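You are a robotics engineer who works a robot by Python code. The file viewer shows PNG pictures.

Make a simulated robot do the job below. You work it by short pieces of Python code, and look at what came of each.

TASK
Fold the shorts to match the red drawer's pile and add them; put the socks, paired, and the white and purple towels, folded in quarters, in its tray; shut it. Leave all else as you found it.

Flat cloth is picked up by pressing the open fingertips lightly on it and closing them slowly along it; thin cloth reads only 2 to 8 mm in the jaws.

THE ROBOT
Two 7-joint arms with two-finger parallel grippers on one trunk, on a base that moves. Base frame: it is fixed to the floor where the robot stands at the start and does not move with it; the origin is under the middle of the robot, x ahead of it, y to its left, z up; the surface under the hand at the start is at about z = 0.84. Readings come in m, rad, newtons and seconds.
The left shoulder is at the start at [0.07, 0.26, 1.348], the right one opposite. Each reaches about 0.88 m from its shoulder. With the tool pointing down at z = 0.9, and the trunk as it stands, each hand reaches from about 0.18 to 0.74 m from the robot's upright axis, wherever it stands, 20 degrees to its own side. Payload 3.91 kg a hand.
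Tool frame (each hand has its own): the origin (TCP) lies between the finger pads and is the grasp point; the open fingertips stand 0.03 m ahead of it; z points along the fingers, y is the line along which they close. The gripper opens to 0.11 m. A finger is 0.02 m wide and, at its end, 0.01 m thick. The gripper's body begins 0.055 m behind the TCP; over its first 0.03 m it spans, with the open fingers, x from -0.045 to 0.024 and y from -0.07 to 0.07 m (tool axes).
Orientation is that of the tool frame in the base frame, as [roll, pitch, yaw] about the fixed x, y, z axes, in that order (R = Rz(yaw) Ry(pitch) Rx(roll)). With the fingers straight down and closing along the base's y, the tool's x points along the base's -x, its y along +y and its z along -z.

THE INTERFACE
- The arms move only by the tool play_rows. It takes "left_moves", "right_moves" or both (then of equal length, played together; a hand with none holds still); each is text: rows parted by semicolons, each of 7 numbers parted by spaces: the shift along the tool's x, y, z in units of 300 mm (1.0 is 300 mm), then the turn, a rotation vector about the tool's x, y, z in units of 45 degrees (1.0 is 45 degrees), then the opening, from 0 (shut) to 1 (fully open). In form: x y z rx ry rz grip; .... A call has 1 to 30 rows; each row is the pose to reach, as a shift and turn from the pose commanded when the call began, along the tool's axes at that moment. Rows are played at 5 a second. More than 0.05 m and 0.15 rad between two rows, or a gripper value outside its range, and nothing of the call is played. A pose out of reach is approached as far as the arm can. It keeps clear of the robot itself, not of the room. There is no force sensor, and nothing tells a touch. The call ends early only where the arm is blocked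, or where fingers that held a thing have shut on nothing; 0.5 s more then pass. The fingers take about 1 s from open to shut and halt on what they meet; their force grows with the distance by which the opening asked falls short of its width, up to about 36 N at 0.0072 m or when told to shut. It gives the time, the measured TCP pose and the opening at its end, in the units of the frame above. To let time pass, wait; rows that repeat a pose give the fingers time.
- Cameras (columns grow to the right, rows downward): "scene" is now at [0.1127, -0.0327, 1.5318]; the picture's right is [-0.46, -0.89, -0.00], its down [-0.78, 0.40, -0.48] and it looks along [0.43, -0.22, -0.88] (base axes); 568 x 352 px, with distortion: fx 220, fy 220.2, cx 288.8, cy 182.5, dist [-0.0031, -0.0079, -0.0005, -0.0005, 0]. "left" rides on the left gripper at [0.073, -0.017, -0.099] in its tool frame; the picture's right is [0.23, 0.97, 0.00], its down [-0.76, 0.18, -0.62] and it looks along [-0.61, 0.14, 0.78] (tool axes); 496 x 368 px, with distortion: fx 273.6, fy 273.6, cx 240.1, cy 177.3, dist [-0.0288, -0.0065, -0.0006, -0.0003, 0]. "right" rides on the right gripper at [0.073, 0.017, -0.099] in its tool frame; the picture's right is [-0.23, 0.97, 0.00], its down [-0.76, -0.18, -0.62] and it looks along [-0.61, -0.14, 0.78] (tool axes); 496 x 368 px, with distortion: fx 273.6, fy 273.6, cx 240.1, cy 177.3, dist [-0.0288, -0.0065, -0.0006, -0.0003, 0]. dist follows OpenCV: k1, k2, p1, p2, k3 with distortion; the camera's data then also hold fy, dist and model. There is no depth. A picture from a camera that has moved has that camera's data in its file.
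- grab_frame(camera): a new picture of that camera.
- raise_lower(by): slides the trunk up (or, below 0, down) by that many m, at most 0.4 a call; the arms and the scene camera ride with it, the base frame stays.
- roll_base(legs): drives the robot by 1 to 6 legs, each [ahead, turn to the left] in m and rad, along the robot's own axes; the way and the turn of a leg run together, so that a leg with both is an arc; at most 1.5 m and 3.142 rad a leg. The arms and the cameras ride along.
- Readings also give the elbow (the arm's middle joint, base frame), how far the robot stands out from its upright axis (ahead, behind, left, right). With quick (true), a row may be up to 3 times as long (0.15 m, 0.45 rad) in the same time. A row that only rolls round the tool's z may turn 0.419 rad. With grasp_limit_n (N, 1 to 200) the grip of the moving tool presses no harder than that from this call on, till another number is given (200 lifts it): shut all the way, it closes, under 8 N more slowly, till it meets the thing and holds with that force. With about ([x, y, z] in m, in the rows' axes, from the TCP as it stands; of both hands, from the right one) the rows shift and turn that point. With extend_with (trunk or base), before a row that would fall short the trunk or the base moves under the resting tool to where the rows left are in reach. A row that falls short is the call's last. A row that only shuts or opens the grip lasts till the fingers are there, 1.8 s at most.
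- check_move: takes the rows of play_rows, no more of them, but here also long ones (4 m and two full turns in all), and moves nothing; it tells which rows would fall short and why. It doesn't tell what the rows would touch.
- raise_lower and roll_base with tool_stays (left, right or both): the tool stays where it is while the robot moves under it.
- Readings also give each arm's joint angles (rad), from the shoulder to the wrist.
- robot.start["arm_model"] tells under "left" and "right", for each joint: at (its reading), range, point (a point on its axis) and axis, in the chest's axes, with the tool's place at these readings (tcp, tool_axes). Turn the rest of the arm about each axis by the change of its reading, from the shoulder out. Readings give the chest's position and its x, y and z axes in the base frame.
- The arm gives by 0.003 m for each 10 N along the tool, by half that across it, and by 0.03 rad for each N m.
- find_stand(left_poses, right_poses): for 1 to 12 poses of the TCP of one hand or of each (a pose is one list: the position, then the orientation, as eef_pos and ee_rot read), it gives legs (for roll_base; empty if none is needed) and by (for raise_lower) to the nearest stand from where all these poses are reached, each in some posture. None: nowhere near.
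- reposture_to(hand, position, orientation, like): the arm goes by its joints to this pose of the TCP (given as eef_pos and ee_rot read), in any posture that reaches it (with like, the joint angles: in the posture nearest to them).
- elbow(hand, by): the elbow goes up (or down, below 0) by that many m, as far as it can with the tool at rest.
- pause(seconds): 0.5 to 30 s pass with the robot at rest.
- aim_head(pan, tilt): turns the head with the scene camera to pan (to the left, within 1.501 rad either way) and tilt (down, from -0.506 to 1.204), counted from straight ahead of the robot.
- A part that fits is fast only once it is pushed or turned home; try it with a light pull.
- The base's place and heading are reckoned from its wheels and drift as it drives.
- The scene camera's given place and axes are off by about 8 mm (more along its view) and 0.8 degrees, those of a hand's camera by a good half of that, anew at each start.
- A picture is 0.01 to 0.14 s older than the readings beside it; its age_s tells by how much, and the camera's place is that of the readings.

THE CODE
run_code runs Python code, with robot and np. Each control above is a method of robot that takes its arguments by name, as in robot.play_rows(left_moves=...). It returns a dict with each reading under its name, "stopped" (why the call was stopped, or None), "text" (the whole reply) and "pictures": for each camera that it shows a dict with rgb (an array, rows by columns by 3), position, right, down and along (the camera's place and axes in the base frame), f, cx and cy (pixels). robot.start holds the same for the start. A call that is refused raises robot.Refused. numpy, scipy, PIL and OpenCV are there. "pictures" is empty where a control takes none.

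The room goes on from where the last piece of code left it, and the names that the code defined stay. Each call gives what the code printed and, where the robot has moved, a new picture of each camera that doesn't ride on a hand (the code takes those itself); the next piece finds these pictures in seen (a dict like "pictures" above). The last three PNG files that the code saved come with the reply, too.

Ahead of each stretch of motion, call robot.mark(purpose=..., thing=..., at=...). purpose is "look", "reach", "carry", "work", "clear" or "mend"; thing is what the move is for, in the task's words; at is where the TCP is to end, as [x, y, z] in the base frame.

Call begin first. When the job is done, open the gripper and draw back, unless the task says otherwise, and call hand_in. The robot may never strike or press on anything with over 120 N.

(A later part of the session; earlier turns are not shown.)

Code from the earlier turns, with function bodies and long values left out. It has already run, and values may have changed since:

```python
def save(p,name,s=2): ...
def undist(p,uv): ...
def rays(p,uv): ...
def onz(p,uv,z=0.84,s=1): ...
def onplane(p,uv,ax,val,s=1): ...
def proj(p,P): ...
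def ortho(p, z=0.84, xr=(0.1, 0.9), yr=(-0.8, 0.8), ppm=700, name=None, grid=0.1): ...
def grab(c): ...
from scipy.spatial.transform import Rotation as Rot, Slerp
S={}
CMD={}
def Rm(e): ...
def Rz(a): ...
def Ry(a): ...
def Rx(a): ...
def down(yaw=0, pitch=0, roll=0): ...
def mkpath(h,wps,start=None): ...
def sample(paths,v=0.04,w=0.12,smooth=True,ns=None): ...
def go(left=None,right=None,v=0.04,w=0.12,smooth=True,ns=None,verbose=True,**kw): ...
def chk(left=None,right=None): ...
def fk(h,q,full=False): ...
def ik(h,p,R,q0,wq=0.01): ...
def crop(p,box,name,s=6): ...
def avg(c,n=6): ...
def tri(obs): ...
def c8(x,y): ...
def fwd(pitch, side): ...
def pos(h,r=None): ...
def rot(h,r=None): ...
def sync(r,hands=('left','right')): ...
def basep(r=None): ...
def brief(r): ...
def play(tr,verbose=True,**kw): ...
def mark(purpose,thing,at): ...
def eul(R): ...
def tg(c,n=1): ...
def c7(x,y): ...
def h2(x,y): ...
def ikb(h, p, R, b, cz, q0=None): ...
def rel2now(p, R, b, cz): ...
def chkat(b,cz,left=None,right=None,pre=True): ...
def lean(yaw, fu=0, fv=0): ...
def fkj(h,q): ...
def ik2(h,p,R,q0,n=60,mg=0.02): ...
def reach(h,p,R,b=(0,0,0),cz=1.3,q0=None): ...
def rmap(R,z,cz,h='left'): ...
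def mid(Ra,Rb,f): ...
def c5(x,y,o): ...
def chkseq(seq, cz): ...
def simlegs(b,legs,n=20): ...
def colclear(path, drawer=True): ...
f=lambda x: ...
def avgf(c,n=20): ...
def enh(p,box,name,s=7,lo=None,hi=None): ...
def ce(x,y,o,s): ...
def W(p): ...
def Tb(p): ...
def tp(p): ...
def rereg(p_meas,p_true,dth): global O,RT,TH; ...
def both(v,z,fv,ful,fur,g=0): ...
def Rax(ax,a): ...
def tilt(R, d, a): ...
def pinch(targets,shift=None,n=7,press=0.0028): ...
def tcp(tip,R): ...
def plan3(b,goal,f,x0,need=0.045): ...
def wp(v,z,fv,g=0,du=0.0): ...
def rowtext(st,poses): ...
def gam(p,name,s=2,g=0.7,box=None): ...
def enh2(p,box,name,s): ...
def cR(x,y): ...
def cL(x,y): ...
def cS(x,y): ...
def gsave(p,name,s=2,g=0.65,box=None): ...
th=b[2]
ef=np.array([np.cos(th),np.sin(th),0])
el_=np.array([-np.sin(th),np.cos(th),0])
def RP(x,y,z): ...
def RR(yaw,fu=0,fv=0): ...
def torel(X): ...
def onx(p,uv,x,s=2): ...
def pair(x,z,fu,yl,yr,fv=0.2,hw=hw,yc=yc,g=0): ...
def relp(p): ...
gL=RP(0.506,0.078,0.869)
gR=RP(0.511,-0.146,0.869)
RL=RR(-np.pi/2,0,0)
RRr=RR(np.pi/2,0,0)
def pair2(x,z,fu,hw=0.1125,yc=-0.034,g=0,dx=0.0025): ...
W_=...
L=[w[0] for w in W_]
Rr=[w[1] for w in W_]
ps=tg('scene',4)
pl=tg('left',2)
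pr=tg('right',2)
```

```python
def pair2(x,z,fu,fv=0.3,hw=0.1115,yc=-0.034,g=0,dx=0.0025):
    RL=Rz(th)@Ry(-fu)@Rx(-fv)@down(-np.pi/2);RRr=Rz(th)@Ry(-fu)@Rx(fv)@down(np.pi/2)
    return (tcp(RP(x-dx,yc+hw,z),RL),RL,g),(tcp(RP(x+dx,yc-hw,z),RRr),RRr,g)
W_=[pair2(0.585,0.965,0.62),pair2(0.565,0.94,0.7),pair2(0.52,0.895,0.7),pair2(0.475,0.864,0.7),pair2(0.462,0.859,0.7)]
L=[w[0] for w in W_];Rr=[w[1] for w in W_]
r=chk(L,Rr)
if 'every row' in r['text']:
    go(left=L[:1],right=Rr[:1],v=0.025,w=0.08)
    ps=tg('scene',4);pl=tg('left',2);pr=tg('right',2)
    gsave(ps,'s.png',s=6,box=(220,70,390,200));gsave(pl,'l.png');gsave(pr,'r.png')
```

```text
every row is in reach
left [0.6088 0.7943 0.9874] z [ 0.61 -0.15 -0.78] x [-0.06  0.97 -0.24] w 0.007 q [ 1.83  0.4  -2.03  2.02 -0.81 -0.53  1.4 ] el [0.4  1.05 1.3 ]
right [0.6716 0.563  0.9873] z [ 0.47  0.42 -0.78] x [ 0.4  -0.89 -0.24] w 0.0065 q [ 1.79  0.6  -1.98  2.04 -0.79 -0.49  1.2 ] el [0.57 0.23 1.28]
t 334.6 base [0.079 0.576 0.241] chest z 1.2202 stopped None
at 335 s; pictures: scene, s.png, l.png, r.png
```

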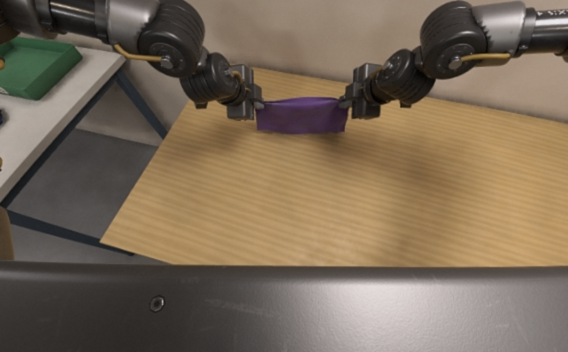

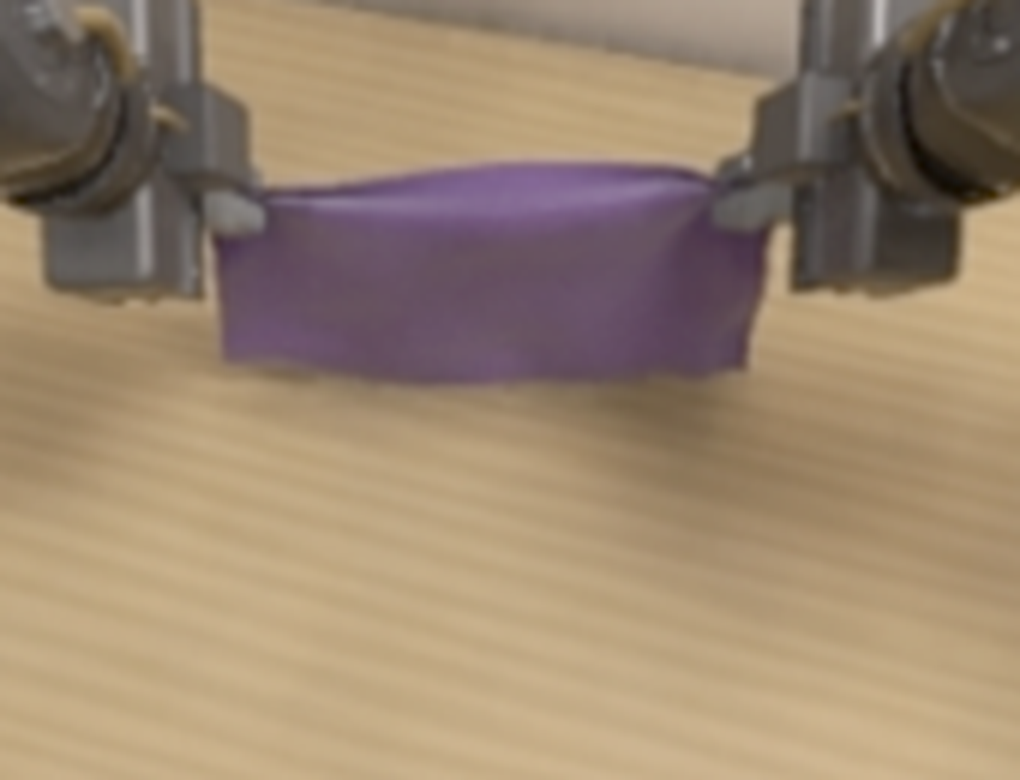

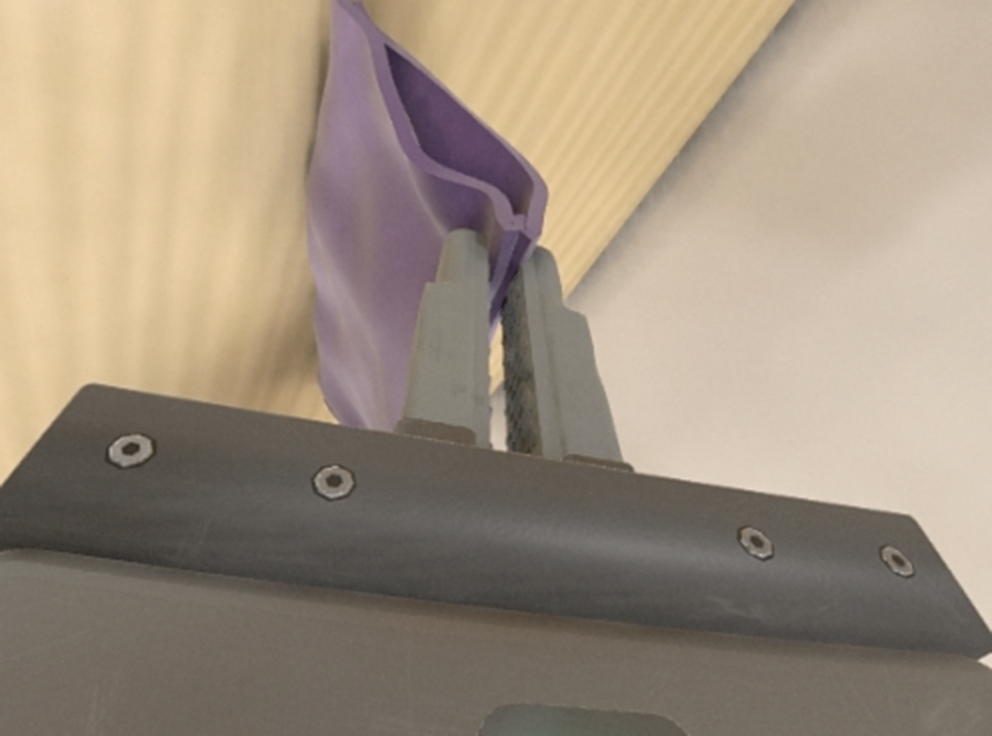

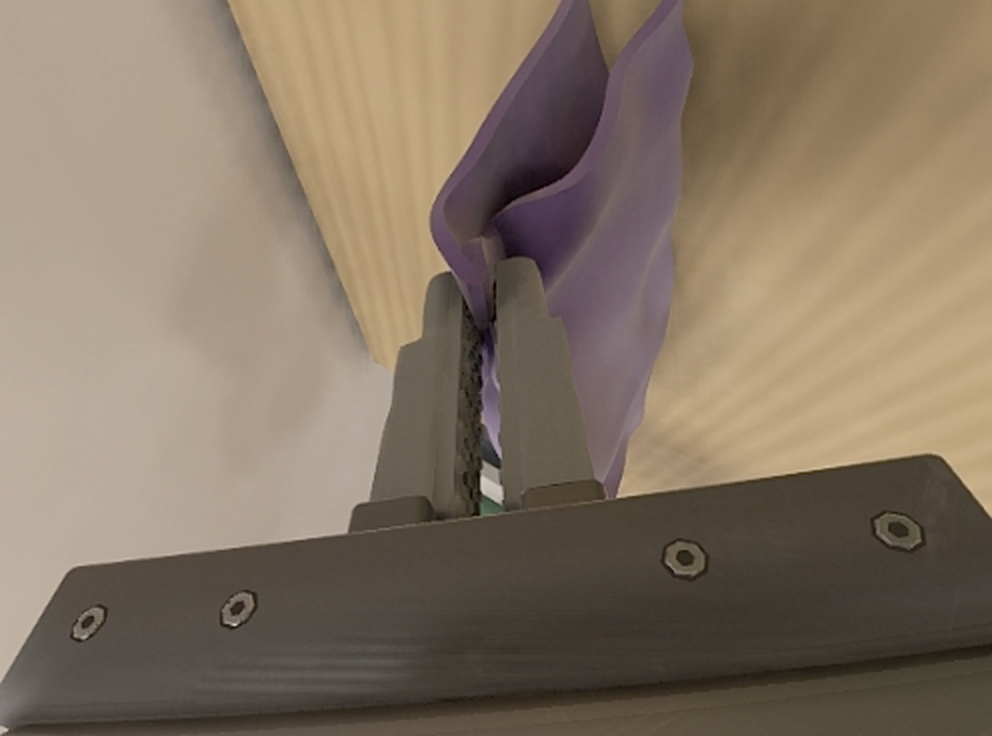

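```python
go(left=L[1:],right=Rr[1:],v=[0.018,0.02,0.02,0.008],w=0.08)
ps=tg('scene',4);pl=tg('left',2);pr=tg('right',2)
ortho(relp(ps),0.85,(0.35,0.68),(-0.25,0.2),2000,'o.png',0.05);gsave(pl,'l.png');gsave(pr,'r.png')
```

```text
left [0.4877 0.7644 0.8811] z [ 0.67 -0.14 -0.73] x [-0.04  0.97 -0.23] w 0.007 q [ 1.62  0.21 -2.23  2.3  -0.96 -1.13  1.81] el [0.44 0.99 1.21]
right [0.5499 0.5335 0.8803] z [ 0.53  0.44 -0.73] x [ 0.41 -0.88 -0.23] w 0.0065 q [ 1.47  0.64 -2.1   2.34 -0.56 -1.09  1.05] el [0.56 0.21 1.17]
t 338.4 base [0.079 0.576 0.241] chest z 1.2163 stopped None
at 338 s; pictures: scene, o.png, l.png, r.png
```

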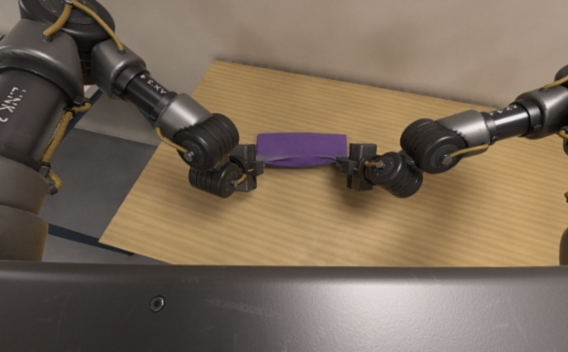

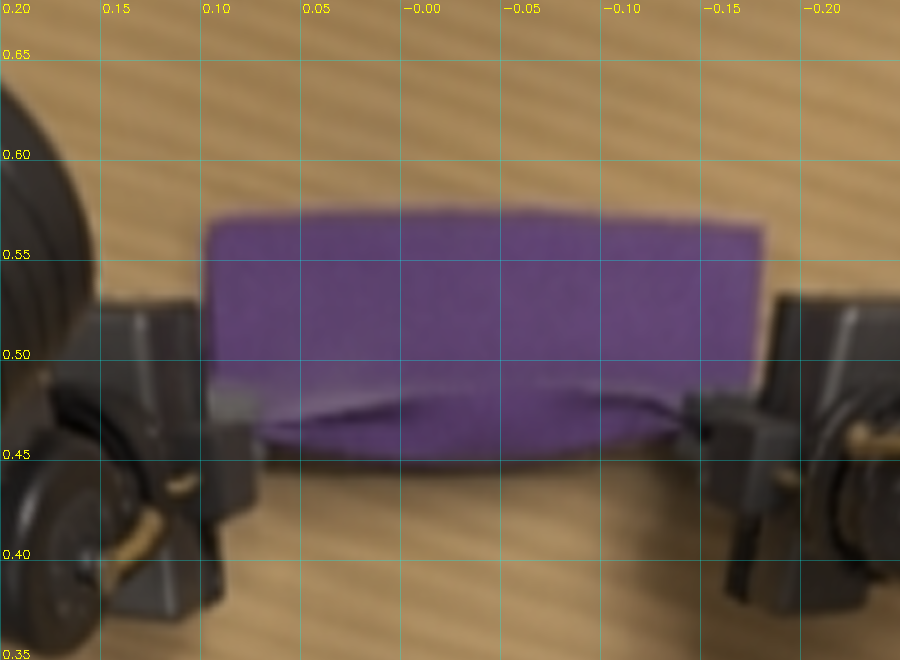

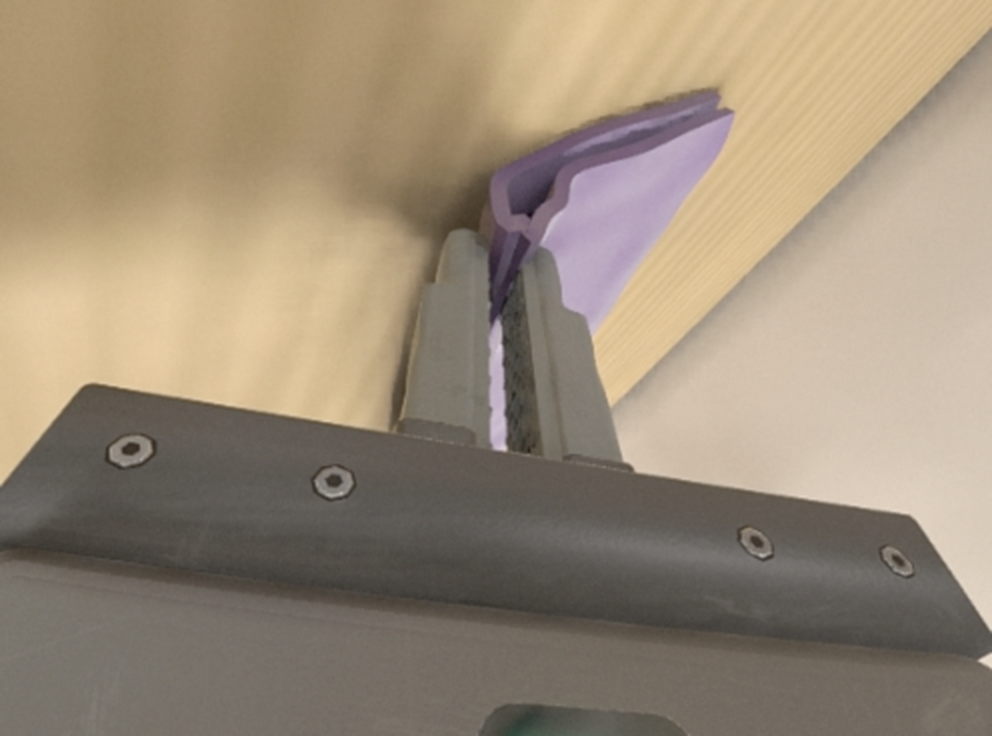

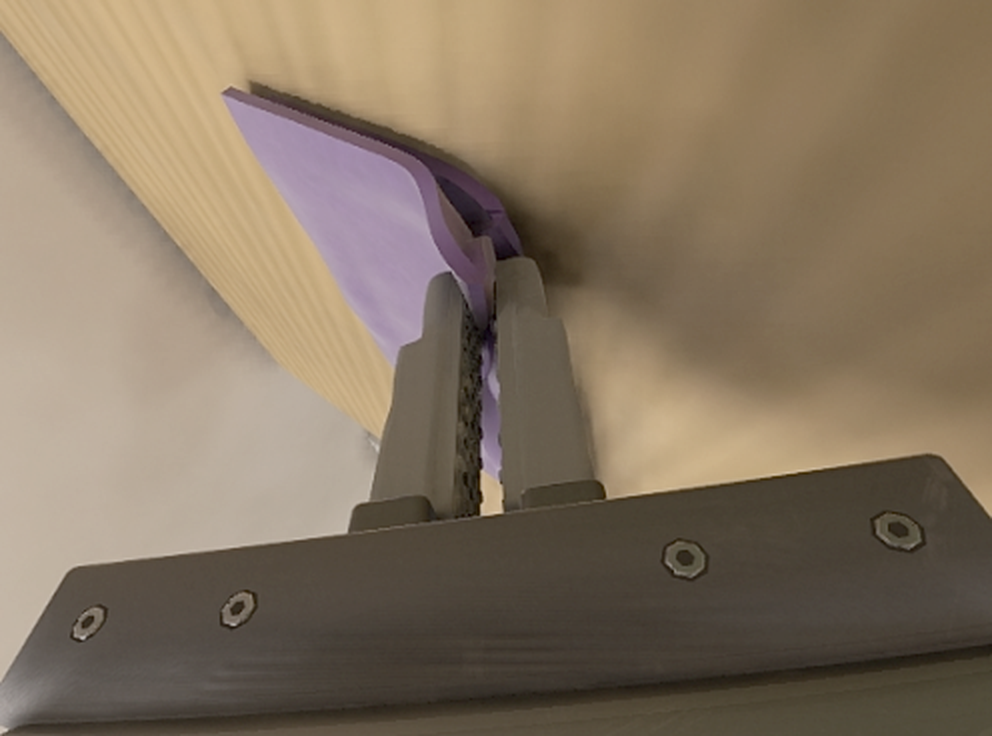

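```python
pL=CMD['left'][0].copy();pR=CMD['right'][0].copy()
up=np.array([0,0,1.0])
Rm=RR(np.pi,0,0)
L=[(pL-0.004*ef+0.003*up,None,0.2),(pL-0.015*ef+0.008*up+0.004*el_,None,0.3),(pL-0.04*ef+0.035*up+0.02*el_,None,0.35),(RP(0.39,0.22,0.99),RR(-1.45,0.45,-0.15),0.4),(RP(0.38,0.32,1.04),RR(-1.3,0.3,0),0.4)]
Rr=[(pR-0.004*ef+0.003*up,None,0.2),(pR-0.015*ef+0.008*up-0.004*el_,None,0.3),(pR-0.04*ef+0.035*up-0.02*el_,None,0.35),(RP(0.45,-0.11,0.965),RR(2.3,0.3,0.15),0.5),(RP(0.505,-0.038,0.945),Rm,0.62)]
r=chk(L,Rr)
print(robot.start['arm_model']['right'].keys() if isinstance(robot.start['arm_model']['right'],dict) else '')
```

```text
left hand would fall short: row 3, 4, 5 (row 3: joint 3, 4 at its end (1 is at the shoulder); short by 0.005 m and 0.0 rad; the last pose is in reach with the trunk moved by -0.1 m; with extend_with the robot looks for a place from which the rows are in reach)
right hand would fall short: row 3 (row 3: joint 4 at its end (1 is at the shoulder); short by 0.006 m and 0.0 rad; another posture of the arm reaches the last pose; with extend_with the robot looks for a place from which the rows are in reach)
dict_keys(['at', 'range', 'point', 'axis', 'slides', 'tcp', 'tool_axes'])
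at 338 s; pictures: scene
```

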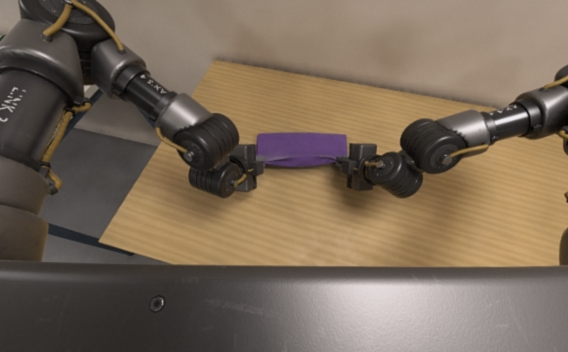

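```python
print(robot.start['arm_model']['right']['range'])
def Rc(fu,fv,side): return Rz(th)@Ry(-fu)@Rx(-side*fv)@down(-side*np.pi/2)
L=[(pL-0.002*ef+0.003*up,None,0.2),(pL-0.008*ef+0.008*up+0.005*el_,None,0.3),(pL-0.015*ef+0.035*up+0.03*el_,Rc(0.6,0.3,1),0.35),(RP(0.43,0.22,0.99),RR(-1.45,0.35,-0.15),0.4),(RP(0.42,0.32,1.04),RR(-1.3,0.2,0),0.4)]
Rr=[(pR-0.002*ef+0.003*up,None,0.2),(pR-0.008*ef+0.008*up-0.005*el_,None,0.3),(pR-0.015*ef+0.035*up-0.03*el_,Rc(0.6,0.3,-1),0.35),(RP(0.46,-0.12,0.965),RR(2.3,0.25,0.15),0.5),(RP(0.505,-0.038,0.945),Rm,0.62)]
r=chk(L,Rr)
```

```text
[[-1.15192, 2.96706], [-0.40143, 2.56563], [-2.56563, 2.56563], [0.03491, 2.51327], [-1.46608, 1.46608], [-2.00713, 2.00713], [-3.00197, 3.00197]]
every row is in reach
at 338 s; pictures: scene
```

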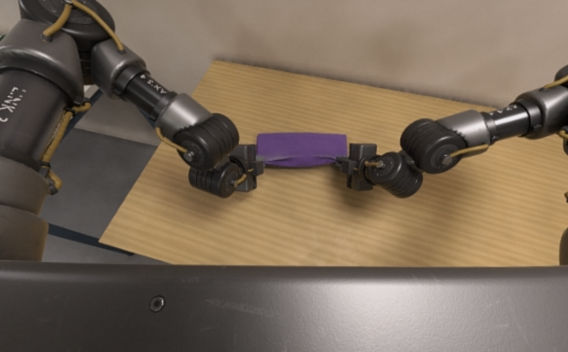

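```python
mark('clear','purple towel',Rr[-1][0])
go(left=L,right=Rr,ns=[2,2,2,0,0],v=0.035,w=0.14)
ps=tg('scene',4);pl=tg('left',2);pr=tg('right',4)
ortho(relp(ps),0.85,(0.35,0.68),(-0.25,0.2),2000,'o.png',0.05);gsave(pl,'l.png');gsave(pr,'r.png')
```

```text
Traceback (most recent call last):
  File "code3", line 78, in go
    return play(sample(paths,v,w,smooth,ns),verbose,**kw)
  File "code9", line 28, in play
    if verbose: brief(r)
                ~~~~~^^^
  File "code9", line 13, in brief
    R=rot(h,r)
  File "code9", line 3, in rot
    def rot(h,r=None): return RT.T@Rm((r or S['r'])[h+'_ee_rot'])
                                   ~~^^^^^^^^^^^^^^^^^^^^^^^^^^^^
TypeError: 'numpy.ndarray' object is not callable
at 343 s; pictures: scene
```

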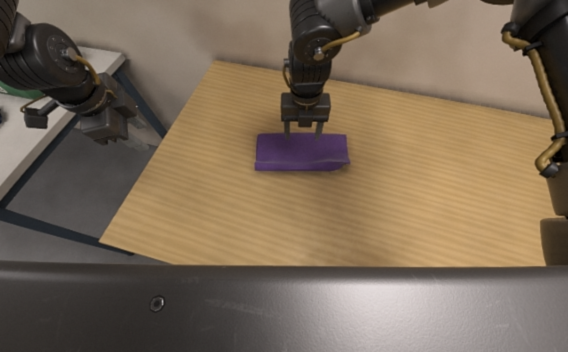

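```python
Rpi=Rm.copy()
def Rm(e): return Rot.from_euler('xyz',e).as_matrix()
import types,dis
mine={'b','th','ef','el_','up','L','Rr','RL','RP','RR','Rc','pair','pair2','hw','yc','X','E','e','z','x','r','W_','RRr','pL','pR','gL','gR','hL','hR','R3','t3','g3','hov','fu','zb','f','ps','pl','pr','uv','torel','relp','onx','gsave'}
for n,fn in list(globals().items()):
    if isinstance(fn,types.FunctionType) and n not in mine:
        gl={i.argval for i in dis.get_instructions(fn) if i.opname=='LOAD_GLOBAL'}
        if gl&mine: print(n,gl&mine)
brief(S['r'])
ps=tg('scene',4);pl=tg('left',2);pr=tg('right',4)
ortho(relp(ps),0.85,(0.35,0.68),(-0.25,0.2),2000,'o.png',0.05);gsave(pl,'l.png');gsave(pr,'r.png')
```

```text
left [0.4112 0.9874 1.0398] z [ 0.19  0.05 -0.98] x [-0.48  0.87 -0.05] w 0.0445 q [ 2.26  0.86 -2.18  2.4  -1.2   0.05  1.72] el [0.23 1.16 1.37]
right [0.5793 0.6604 0.9448] z [-0.  0. -1.] x [ 0.97  0.24 -0.  ] w 0.0685 q [ 1.94 -0.02 -2.2   1.66 -0.91  0.31  0.1 ] el [0.55 0.45 1.34]
t 343.3 base [0.079 0.576 0.241] chest z 1.217 stopped None
at 343 s; pictures: o.png, l.png, r.png
```

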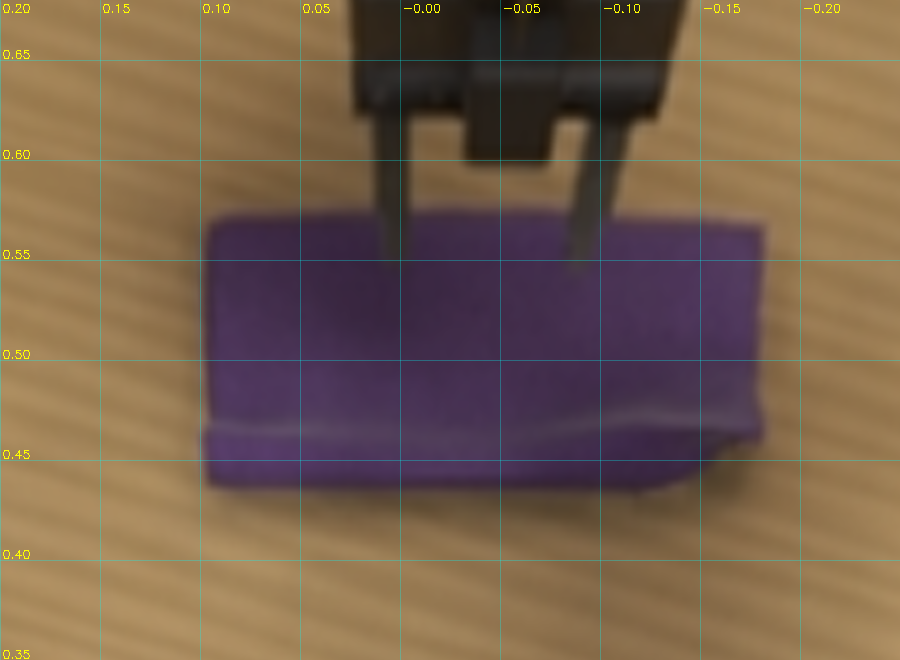

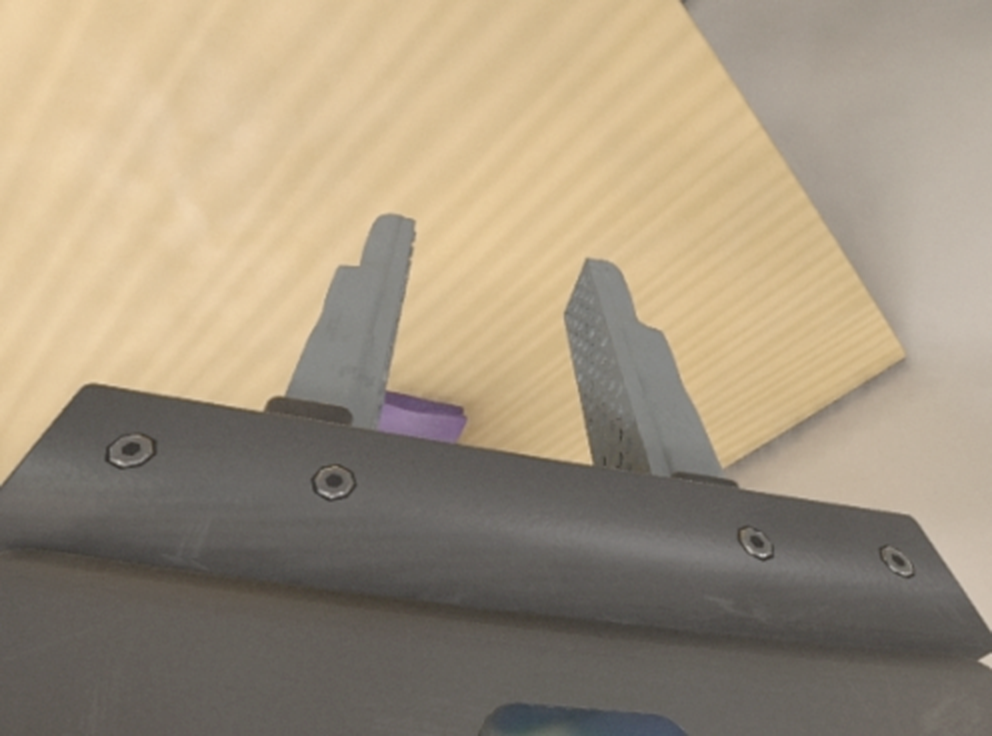

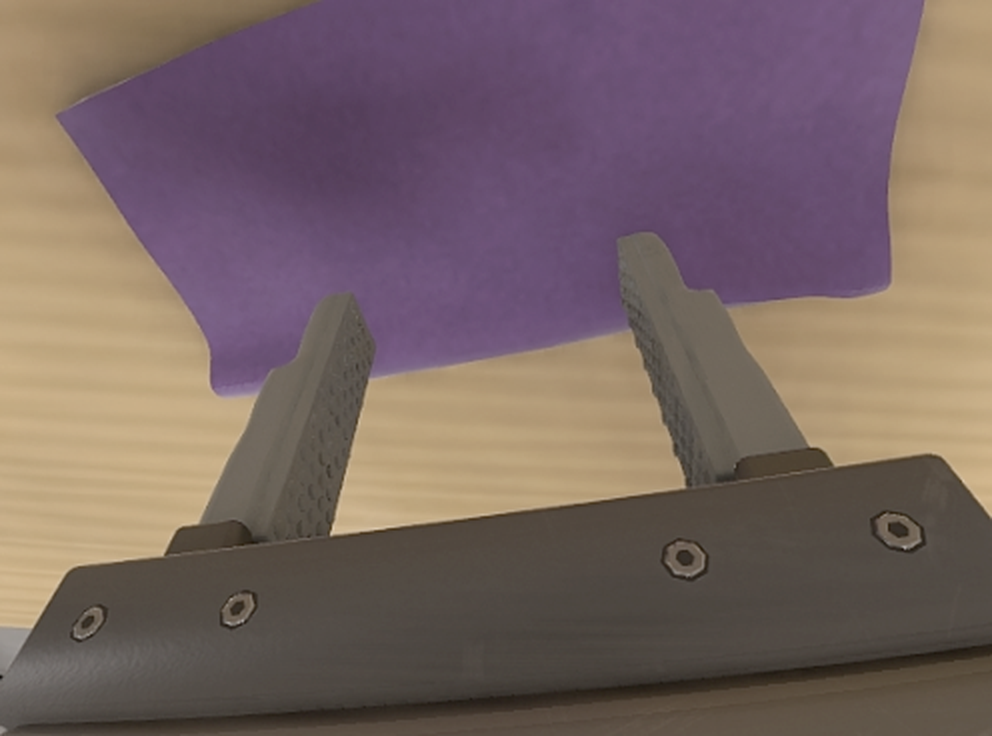

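```python
ps=tg('scene',12)
enh(ps,(300,120,370,185),'s.png',s=14,lo=10,hi=170)
for uv,z in [((56,116),0.851),((190,325),0.852),((215,393),0.862),((920,10),0.851),((890,180),0.854),((890,288),0.865),((500,357),0.862),((310,2),0.851)]: print(uv,torel(onz(pr,uv,z,2)[0]))
print(tri([(pr,h2(890,288)),(ps,(349.5,162.5))]))
```

```text
(56, 116) [0.564 0.099 0.851]
(190, 325) [0.475 0.1   0.852]
(215, 393) [0.444 0.102 0.862]
(920, 10) [ 0.531 -0.181  0.851]
(890, 180) [ 0.477 -0.181  0.854]
(890, 288) [ 0.437 -0.183  0.865]
(500, 357) [ 0.435 -0.028  0.862]
(310, 2) [0.573 0.    0.851]
(array([0.55308093, 0.51427476, 0.87659629]), [array([-1.6,  0.2]), array([ 0.3, -0.2])])
at 343 s; pictures: s.png
```

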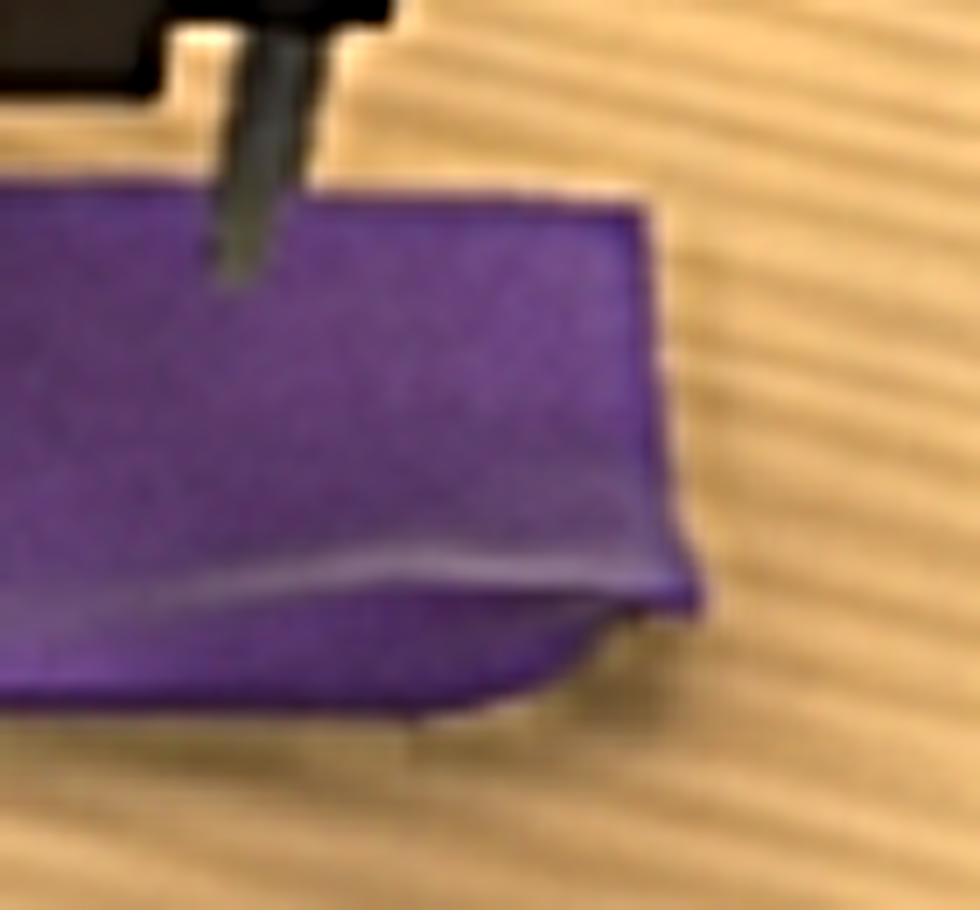

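```python
gR=RP(0.502,-0.040,0.8722)
mark('reach','purple towel: middle of the strip',gR)
go(right=[(gR+[0,0,0.016],Rpi,0.7),(gR,Rpi,0.7)],v=[0.022,0.008],verbose=False)
brief(S['r'])
pinch(['right'],n=7)
pr=tg('right',2);ps=tg('scene',4)
gsave(pr,'r.png');ortho(relp(ps),0.85,(0.35,0.68),(-0.25,0.2),2000,'o.png',0.05)
```

```text
left [0.4099 0.9872 1.0403] z [ 0.2   0.05 -0.98] x [-0.48  0.87 -0.05] w 0.0445 q [ 2.27  0.86 -2.18  2.4  -1.2   0.06  1.72] el [0.23 1.16 1.37]
right [0.5764 0.6582 0.8761] z [ 0.  0. -1.] x [0.97 0.24 0.  ] w 0.0766 q [ 1.78 -0.03 -2.21  1.6  -0.92  0.18  0.06] el [0.56 0.46 1.27]
t 344.7 base [0.079 0.576 0.241] chest z 1.2136 stopped None
!! t: 348.0
left_eef_pos: [0.3309, 1.0174, 1.0398]
left_ee_rot: [2.946, 0.052, 2.14]
left_grip_width: 0.0445
left_joint angles: [2.267, 0.864, -2.178, 2.396, -1.199, 0.059, 1.719]
left_elbow: [0.14, 1.176, 1.37]
right_eef_pos: [0.5176, 0.7002, 0.8779]
right_ee_rot: [-3.14, 0.002, 0.302]
right_grip_width: 0.0203
right_joint angles: [1.784, -0.028, -2.206, 1.6, -0.923, 0.195, 0.052]
right_elbow: [0.514, 0.501, 1.275]
right joints allow a turn about the tool's z of: [3.142, -3.142]
trunk travel left (down, up): [-0.723, 0.217]
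robot x, y, heading: [0.0249, 0.5863, 0.303]
stands out: [0.61, 0.28, 0.61, 0.33]
chest position: [0.0246, 0.5846, 1.2132]
chest axes: [[0.9554, 0.2953, 0.0001], [-0.2953, 0.9554, -0.0002], [-0.0001, 0.0001, 1.0]]
head pan, tilt: [0.002, 1.1]
stopped in row 6 (right hand): the held thing left the tool; the commanded pose is now the measured one
left [0.4109 0.9875 1.0398] z [ 0.19  0.05 -0.98] x [-0.48  0.87 -0.05] w 0.0445 q [ 2.27  0.86 -2.18  2.4  -1.2   0.06  1.72] el [0.23 1.16 1.37]
right [0.5775 0.6593 0.8779] z [-0.  0. -1.] x [ 0.97  0.24 -0.  ] w 0.0203 q [ 1.78 -0.03 -2.21  1.6  -0.92  0.2   0.05] el [0.56 0.46 1.27]
t 348.0 base [0.079 0.576 0.241] chest z 1.2132 stopped stopped in row 6 (right hand): the held thing left the tool; the commanded pose is now the measured one
left [0.4102 0.9874 1.0399] z [ 0.19  0.05 -0.98] x [-0.48  0.87 -0.05] w 0.0445 q [ 2.27  0.86 -2.18  2.4  -1.2   0.06  1.72] el [0.23 1.16 1.37]
right [0.5771 0.6579 0.8777] z [ 0.01  0.   -1.  ] x [0.97 0.23 0.01] w 0.0092 q [ 1.78 -0.03 -2.2   1.61 -0.93  0.18  0.06] el [0.56 0.46 1.27]
t 349.0 base [0.079 0.576 0.241] chest z 1.2134 stopped None
at 349 s; pictures: scene, r.png, o.png
```

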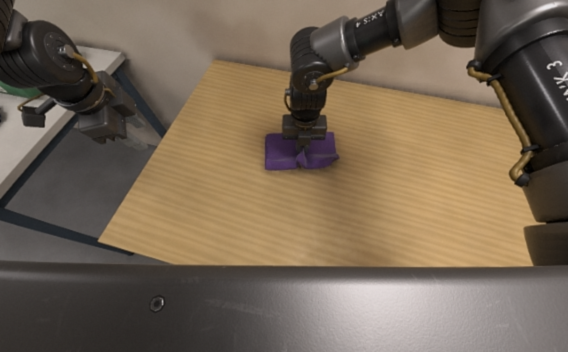

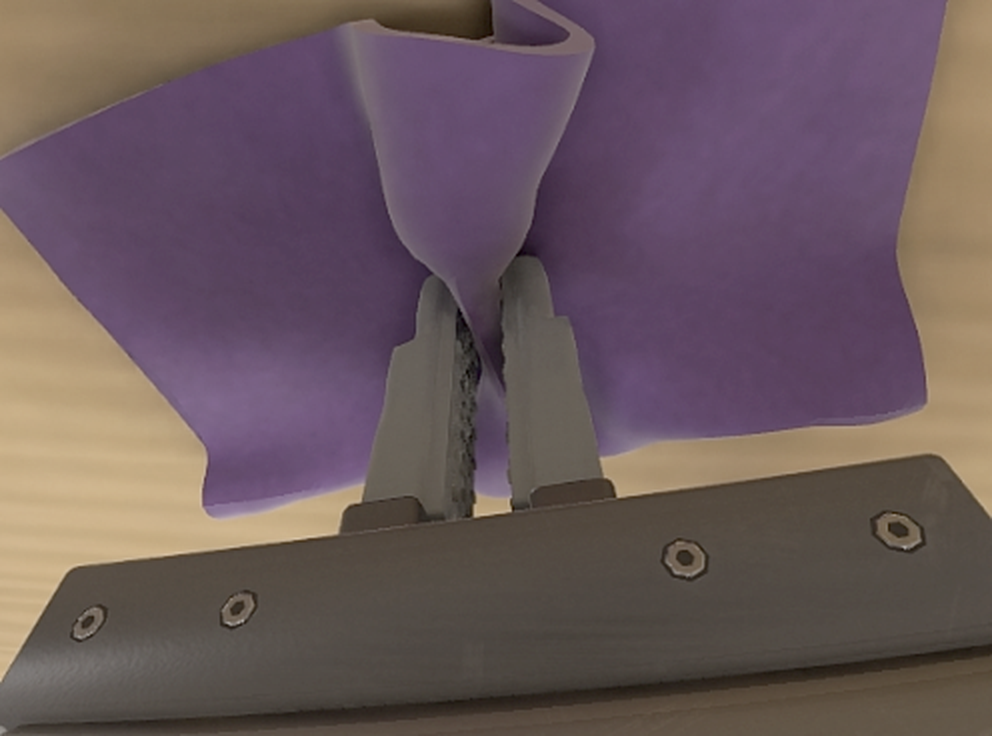

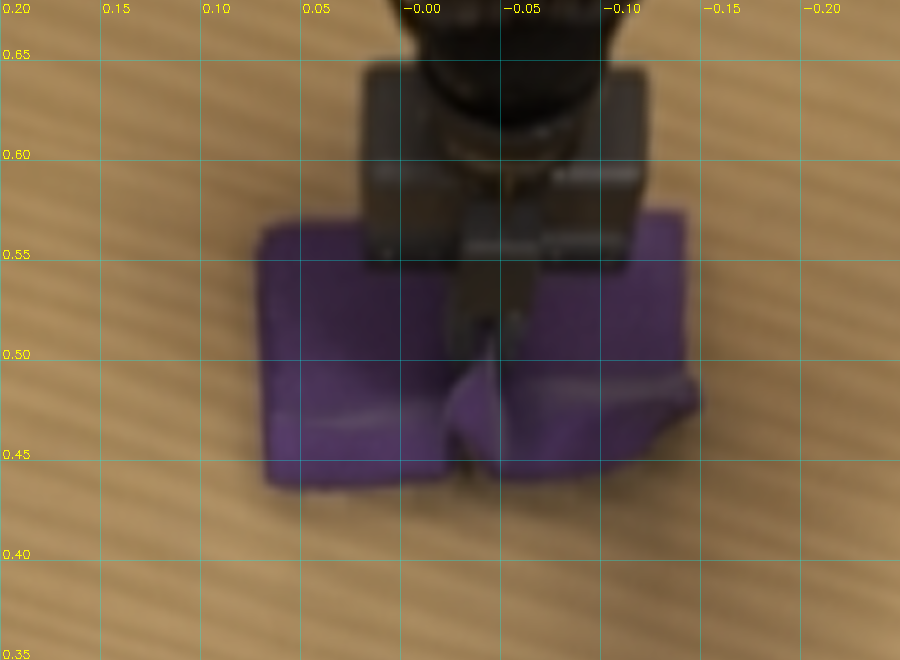

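```python
p0=CMD['right'][0].copy()
Rr=[(p0+[0,0,0.06],Rpi,0),(p0+[0,0,0.135],Rpi,0),(RP(0.48,-0.08,1.045),RR(np.pi/2,0.15,0),0)]
r=chk(None,Rr)
if 'every row' in r['text']:
    mark('work','purple towel: second fold',Rr[-1][0])
    go(right=Rr,v=[0.018,0.025,0.025],w=0.13)
    ps=tg('scene',4);pl=tg('left',2);pr=tg('right',4)
    gsave(ps,'s.png',s=6,box=(240,70,410,220));gsave(pl,'l.png');gsave(pr,'r.png')
```

```text
every row is in reach
left [0.4111 0.9875 1.0399] z [ 0.19  0.05 -0.98] x [-0.48  0.87 -0.05] w 0.0445 q [ 2.27  0.86 -2.18  2.4  -1.2   0.06  1.72] el [0.23 1.16 1.37]
right [0.5636 0.6122 1.0425] z [ 0.15  0.04 -0.99] x [ 0.23 -0.97 -0.  ] w 0.0085 q [ 2.04  0.19 -1.88  1.96 -1.23  0.19  1.76] el [0.55 0.38 1.37]
t 353.5 base [0.079 0.576 0.241] chest z 1.2127 stopped None
at 354 s; pictures: scene, s.png, l.png, r.png
```

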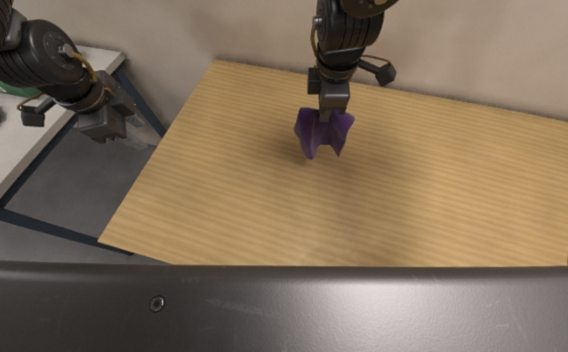

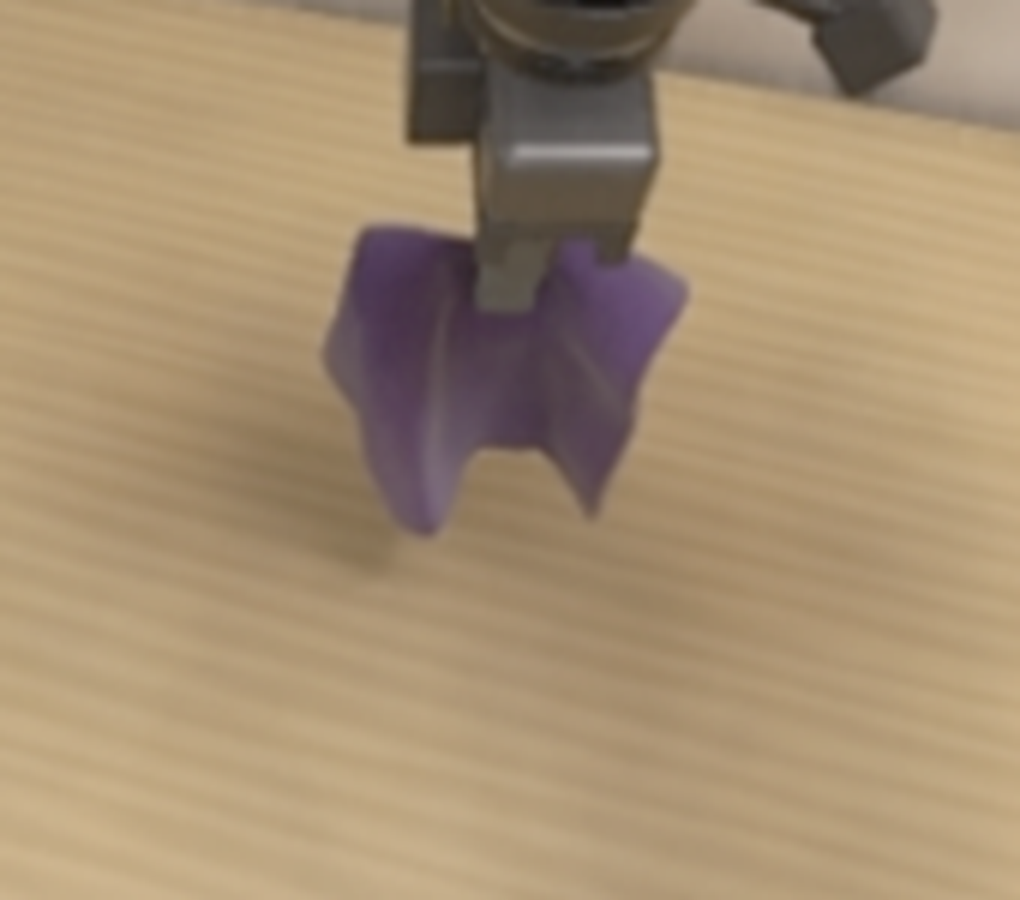

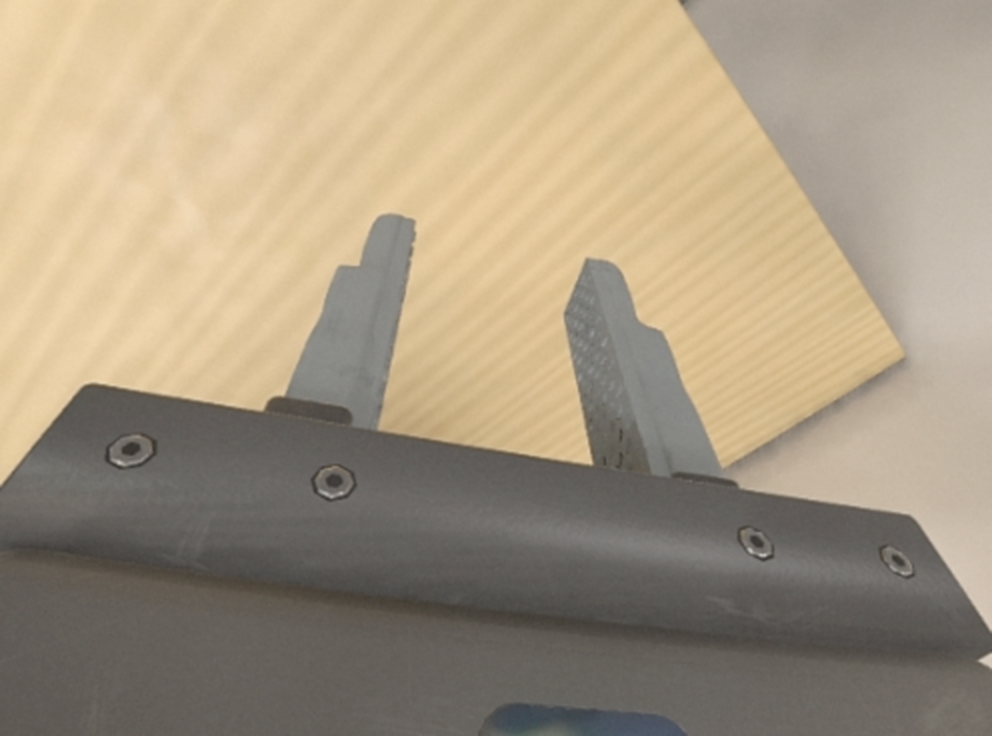

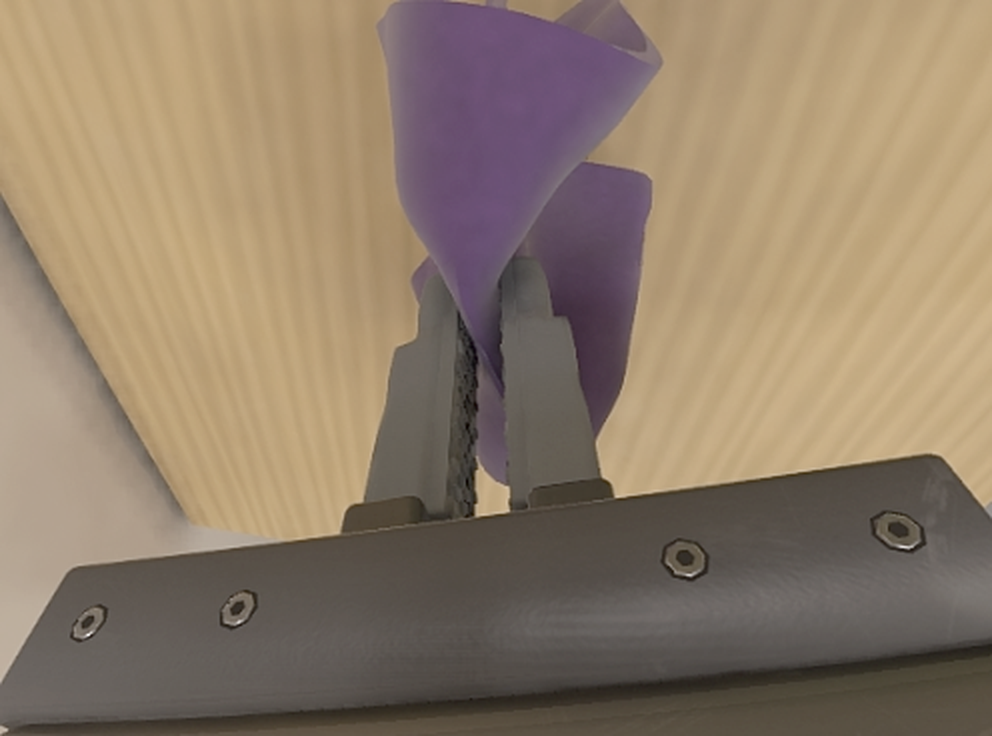

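```python
goal=(-0.03,0.084,-1.52)
res=plan3(basep(),goal,lambda x:[[x[0],x[1]],[0,x[2]],[x[3],x[4]]],[-0.1,-0.6,-1.6,0.43,0.1],need=0.06)
print(res)
```

```text
[[-0.11, -0.606], [0.0, -1.258], [0.499, 0.104]] [-0.03   0.084 -1.52 ] [0.093 0.103 0.145] [0.093 0.103 0.165]
[[-0.11007709838223648, -0.6063305630896384], [0.0, -1.2579919846539416], [0.4992304518773563, 0.10356573510332007]]
at 354 s; pictures: none, as the robot has not moved
```

```python
goal=(-0.03,0.084,-1.52)
def RT_(fv,yaw=0.0,fu=0): return lean(yaw,fu,fv)
for cz in (1.21,1.16,1.12,1.08):
    out=[]
    for tip,fv in [((0.03,-0.56,0.86),-0.5),((0.03,-0.555,0.80),-0.65),((0.03,-0.47,0.74),-0.7),((0.03,-0.40,0.695),-0.7),((0.03,-0.38,0.69),-0.6)]:
        R_=RT_(fv);q,e_,a_=reach('right',tcp(tip,R_),R_,goal,cz);out.append((round(e_,3),round(a_,2)))
    print(cz,out)
for cz in (1.21,1.16,1.12):
  for pitch in (0.45,0.7):
    for side in (-1,1):
        out=[]
        for u_ in (-0.3,-0.15,0,0.146):
            R_=fwd(pitch,side);q,e_,a_=reach('right',(u_,-0.3,0.72),R_,goal,cz);out.append((round(e_,3),round(a_,2)))
        print(cz,pitch,side,out)
```

```text
1.21 [(np.float64(0.0), np.float64(0.0)), (np.float64(0.0), np.float64(0.0)), (np.float64(0.0), np.float64(0.0)), (np.float64(0.0), np.float64(0.0)), (np.float64(0.0), np.float64(0.0))]
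1.16 [(np.float64(0.0), np.float64(0.0)), (np.float64(0.0), np.float64(0.0)), (np.float64(0.0), np.float64(0.0)), (np.float64(0.0), np.float64(0.0)), (np.float64(0.0), np.float64(0.0))]
1.12 [(np.float64(0.0), np.float64(0.0)), (np.float64(0.0), np.float64(0.0)), (np.float64(0.0), np.float64(0.0)), (np.float64(0.0), np.float64(0.0)), (np.float64(0.0), np.float64(0.0))]
1.08 [(np.float64(0.0), np.float64(0.0)), (np.float64(0.0), np.float64(0.0)), (np.float64(0.0), np.float64(0.0)), (np.float64(0.0), np.float64(0.0)), (np.float64(0.0), np.float64(0.0))]
1.21 0.45 -1 [(np.float64(0.0), np.float64(0.0)), (np.float64(0.0), np.float64(0.0)), (np.float64(0.0), np.float64(0.0)), (np.float64(0.0), np.float64(0.0))]
1.21 0.45 1 [(np.float64(0.0), np.float64(0.0)), (np.float64(0.0), np.float64(0.0)), (np.float64(0.0), np.float64(0.0)), (np.float64(0.0), np.float64(0.0))]
1.21 0.7 -1 [(np.float64(0.0), np.float64(0.0)), (np.float64(0.0), np.float64(0.0)), (np.float64(0.0), np.float64(0.0)), (np.float64(0.0), np.float64(0.0))]
1.21 0.7 1 [(np.float64(0.0), np.float64(0.0)), (np.float64(0.0), np.float64(0.0)), (np.float64(0.0), np.float64(0.0)), (np.float64(0.0), np.float64(0.0))]
1.16 0.45 -1 [(np.float64(0.0), np.float64(0.0)), (np.float64(0.0), np.float64(0.0)), (np.float64(0.0), np.float64(0.0)), (np.float64(0.0), np.float64(0.0))]
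1.16 0.45 1 [(np.float64(0.0), np.float64(0.0)), (np.float64(0.0), np.float64(0.0)), (np.float64(0.0), np.float64(0.0)), (np.float64(0.0), np.float64(0.0))]
1.16 0.7 -1 [(np.float64(0.0), np.float64(0.0)), (np.float64(0.0), np.float64(0.0)), (np.float64(0.0), np.float64(0.0)), (np.float64(0.0), np.float64(0.0))]
1.16 0.7 1 [(np.float64(0.0), np.float64(0.0)), (np.float64(0.0), np.float64(0.0)), (np.float64(0.0), np.float64(0.0)), (np.float64(0.0), np.float64(0.0))]
1.12 0.45 -1 [(np.float64(0.0), np.float64(0.0)), (np.float64(0.0), np.float64(0.0)), (np.float64(0.0), np.float64(0.0)), (np.float64(0.0), np.float64(0.0))]
1.12 0.45 1 [(np.float64(0.0), np.float64(0.0)), (np.float64(0.0), np.float64(0.0)), (np.float64(0.0), np.float64(0.0)), (np.float64(0.0), np.float64(0.0))]
1.12 0.7 -1 [(np.float64(0.0), np.float64(0.0)), (np.float64(0.0), np.float64(0.0)), (np.float64(0.0), np.float64(0.0)), (np.float64(0.0), np.float64(0.0))]
1.12 0.7 1 [(np.float64(0.0), np.float64(0.0)), (np.float64(0.0), np.float64(0.0)), (np.float64(0.0), np.float64(0.0)), (np.float64(0.0), np.float64(0.0))]
at 354 s; pictures: none, as the robot has not moved
```

```python
def chkR(seq,bb,cz):
    return robot.check_move(right_moves=rowtext(CMD['right'],[(*rel2now(p_,R_,bb,cz),0.0) for p_,R_ in seq]))['text']
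seq=[(tcp(tip,RT_(fv)),RT_(fv)) for tip,fv in [((0.03,-0.54,0.90),-0.4),((0.03,-0.555,0.80),-0.65),((0.03,-0.47,0.74),-0.7),((0.03,-0.40,0.695),-0.7),((0.03,-0.38,0.69),-0.6),((0.03,-0.36,0.80),-0.3)]]
seq2=[((-0.15,-0.33,0.92),lean(0,0.3,-0.2)),((-0.33,-0.3,0.85),fwd(0.9,1)),((-0.33,-0.3,0.73),fwd(0.6,1)),((-0.1,-0.3,0.73),fwd(0.55,1)),((0.12,-0.3,0.73),fwd(0.5,1))]
print(lean(0).round(2),CMD['right'][1].round(2))
for cz in (1.21,1.15):
    print(cz,chkR(seq,goal,cz))
```

```text
[[-1.  0.  0.]
 [ 0.  1.  0.]
 [ 0.  0. -1.]] [[ 0.24 -0.96  0.15]
 [-0.97 -0.24  0.04]
 [-0.   -0.15 -0.99]]
1.21 every row is in reach
1.15 every row is in reach
at 354 s; pictures: scene
```

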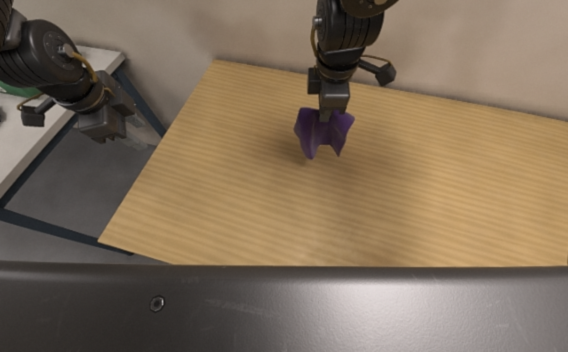

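```python
mark('carry','purple towel',(0.03,-0.45,0.75))
r=robot.roll_base(legs=res);sync(r);brief(r)
ps=tg('scene',6)
gsave(ps,'s.png',g=0.8)
ortho(ps,0.84,(-0.35,0.6),(-0.85,0.1),900,'o.png',0.1)
```

```text
left [ 0.2573 -0.3388  1.04  ] z [-0.   -0.2  -0.98] x [ 0.97  0.25 -0.05] w 0.0445 q [ 2.27  0.87 -2.17  2.4  -1.2   0.06  1.72] el [ 0.47 -0.21  1.37]
right [-0.1438 -0.391   1.0434] z [-0.   -0.16 -0.99] x [-1.    0.01  0.  ] w 0.0085 q [ 2.04  0.19 -1.88  1.97 -1.23  0.18  1.76] el [-0.37 -0.32  1.37]
t 361.9 base [-0.057  0.085 -1.591] chest z 1.2128 stopped None
at 363 s; pictures: scene, s.png, o.png
```

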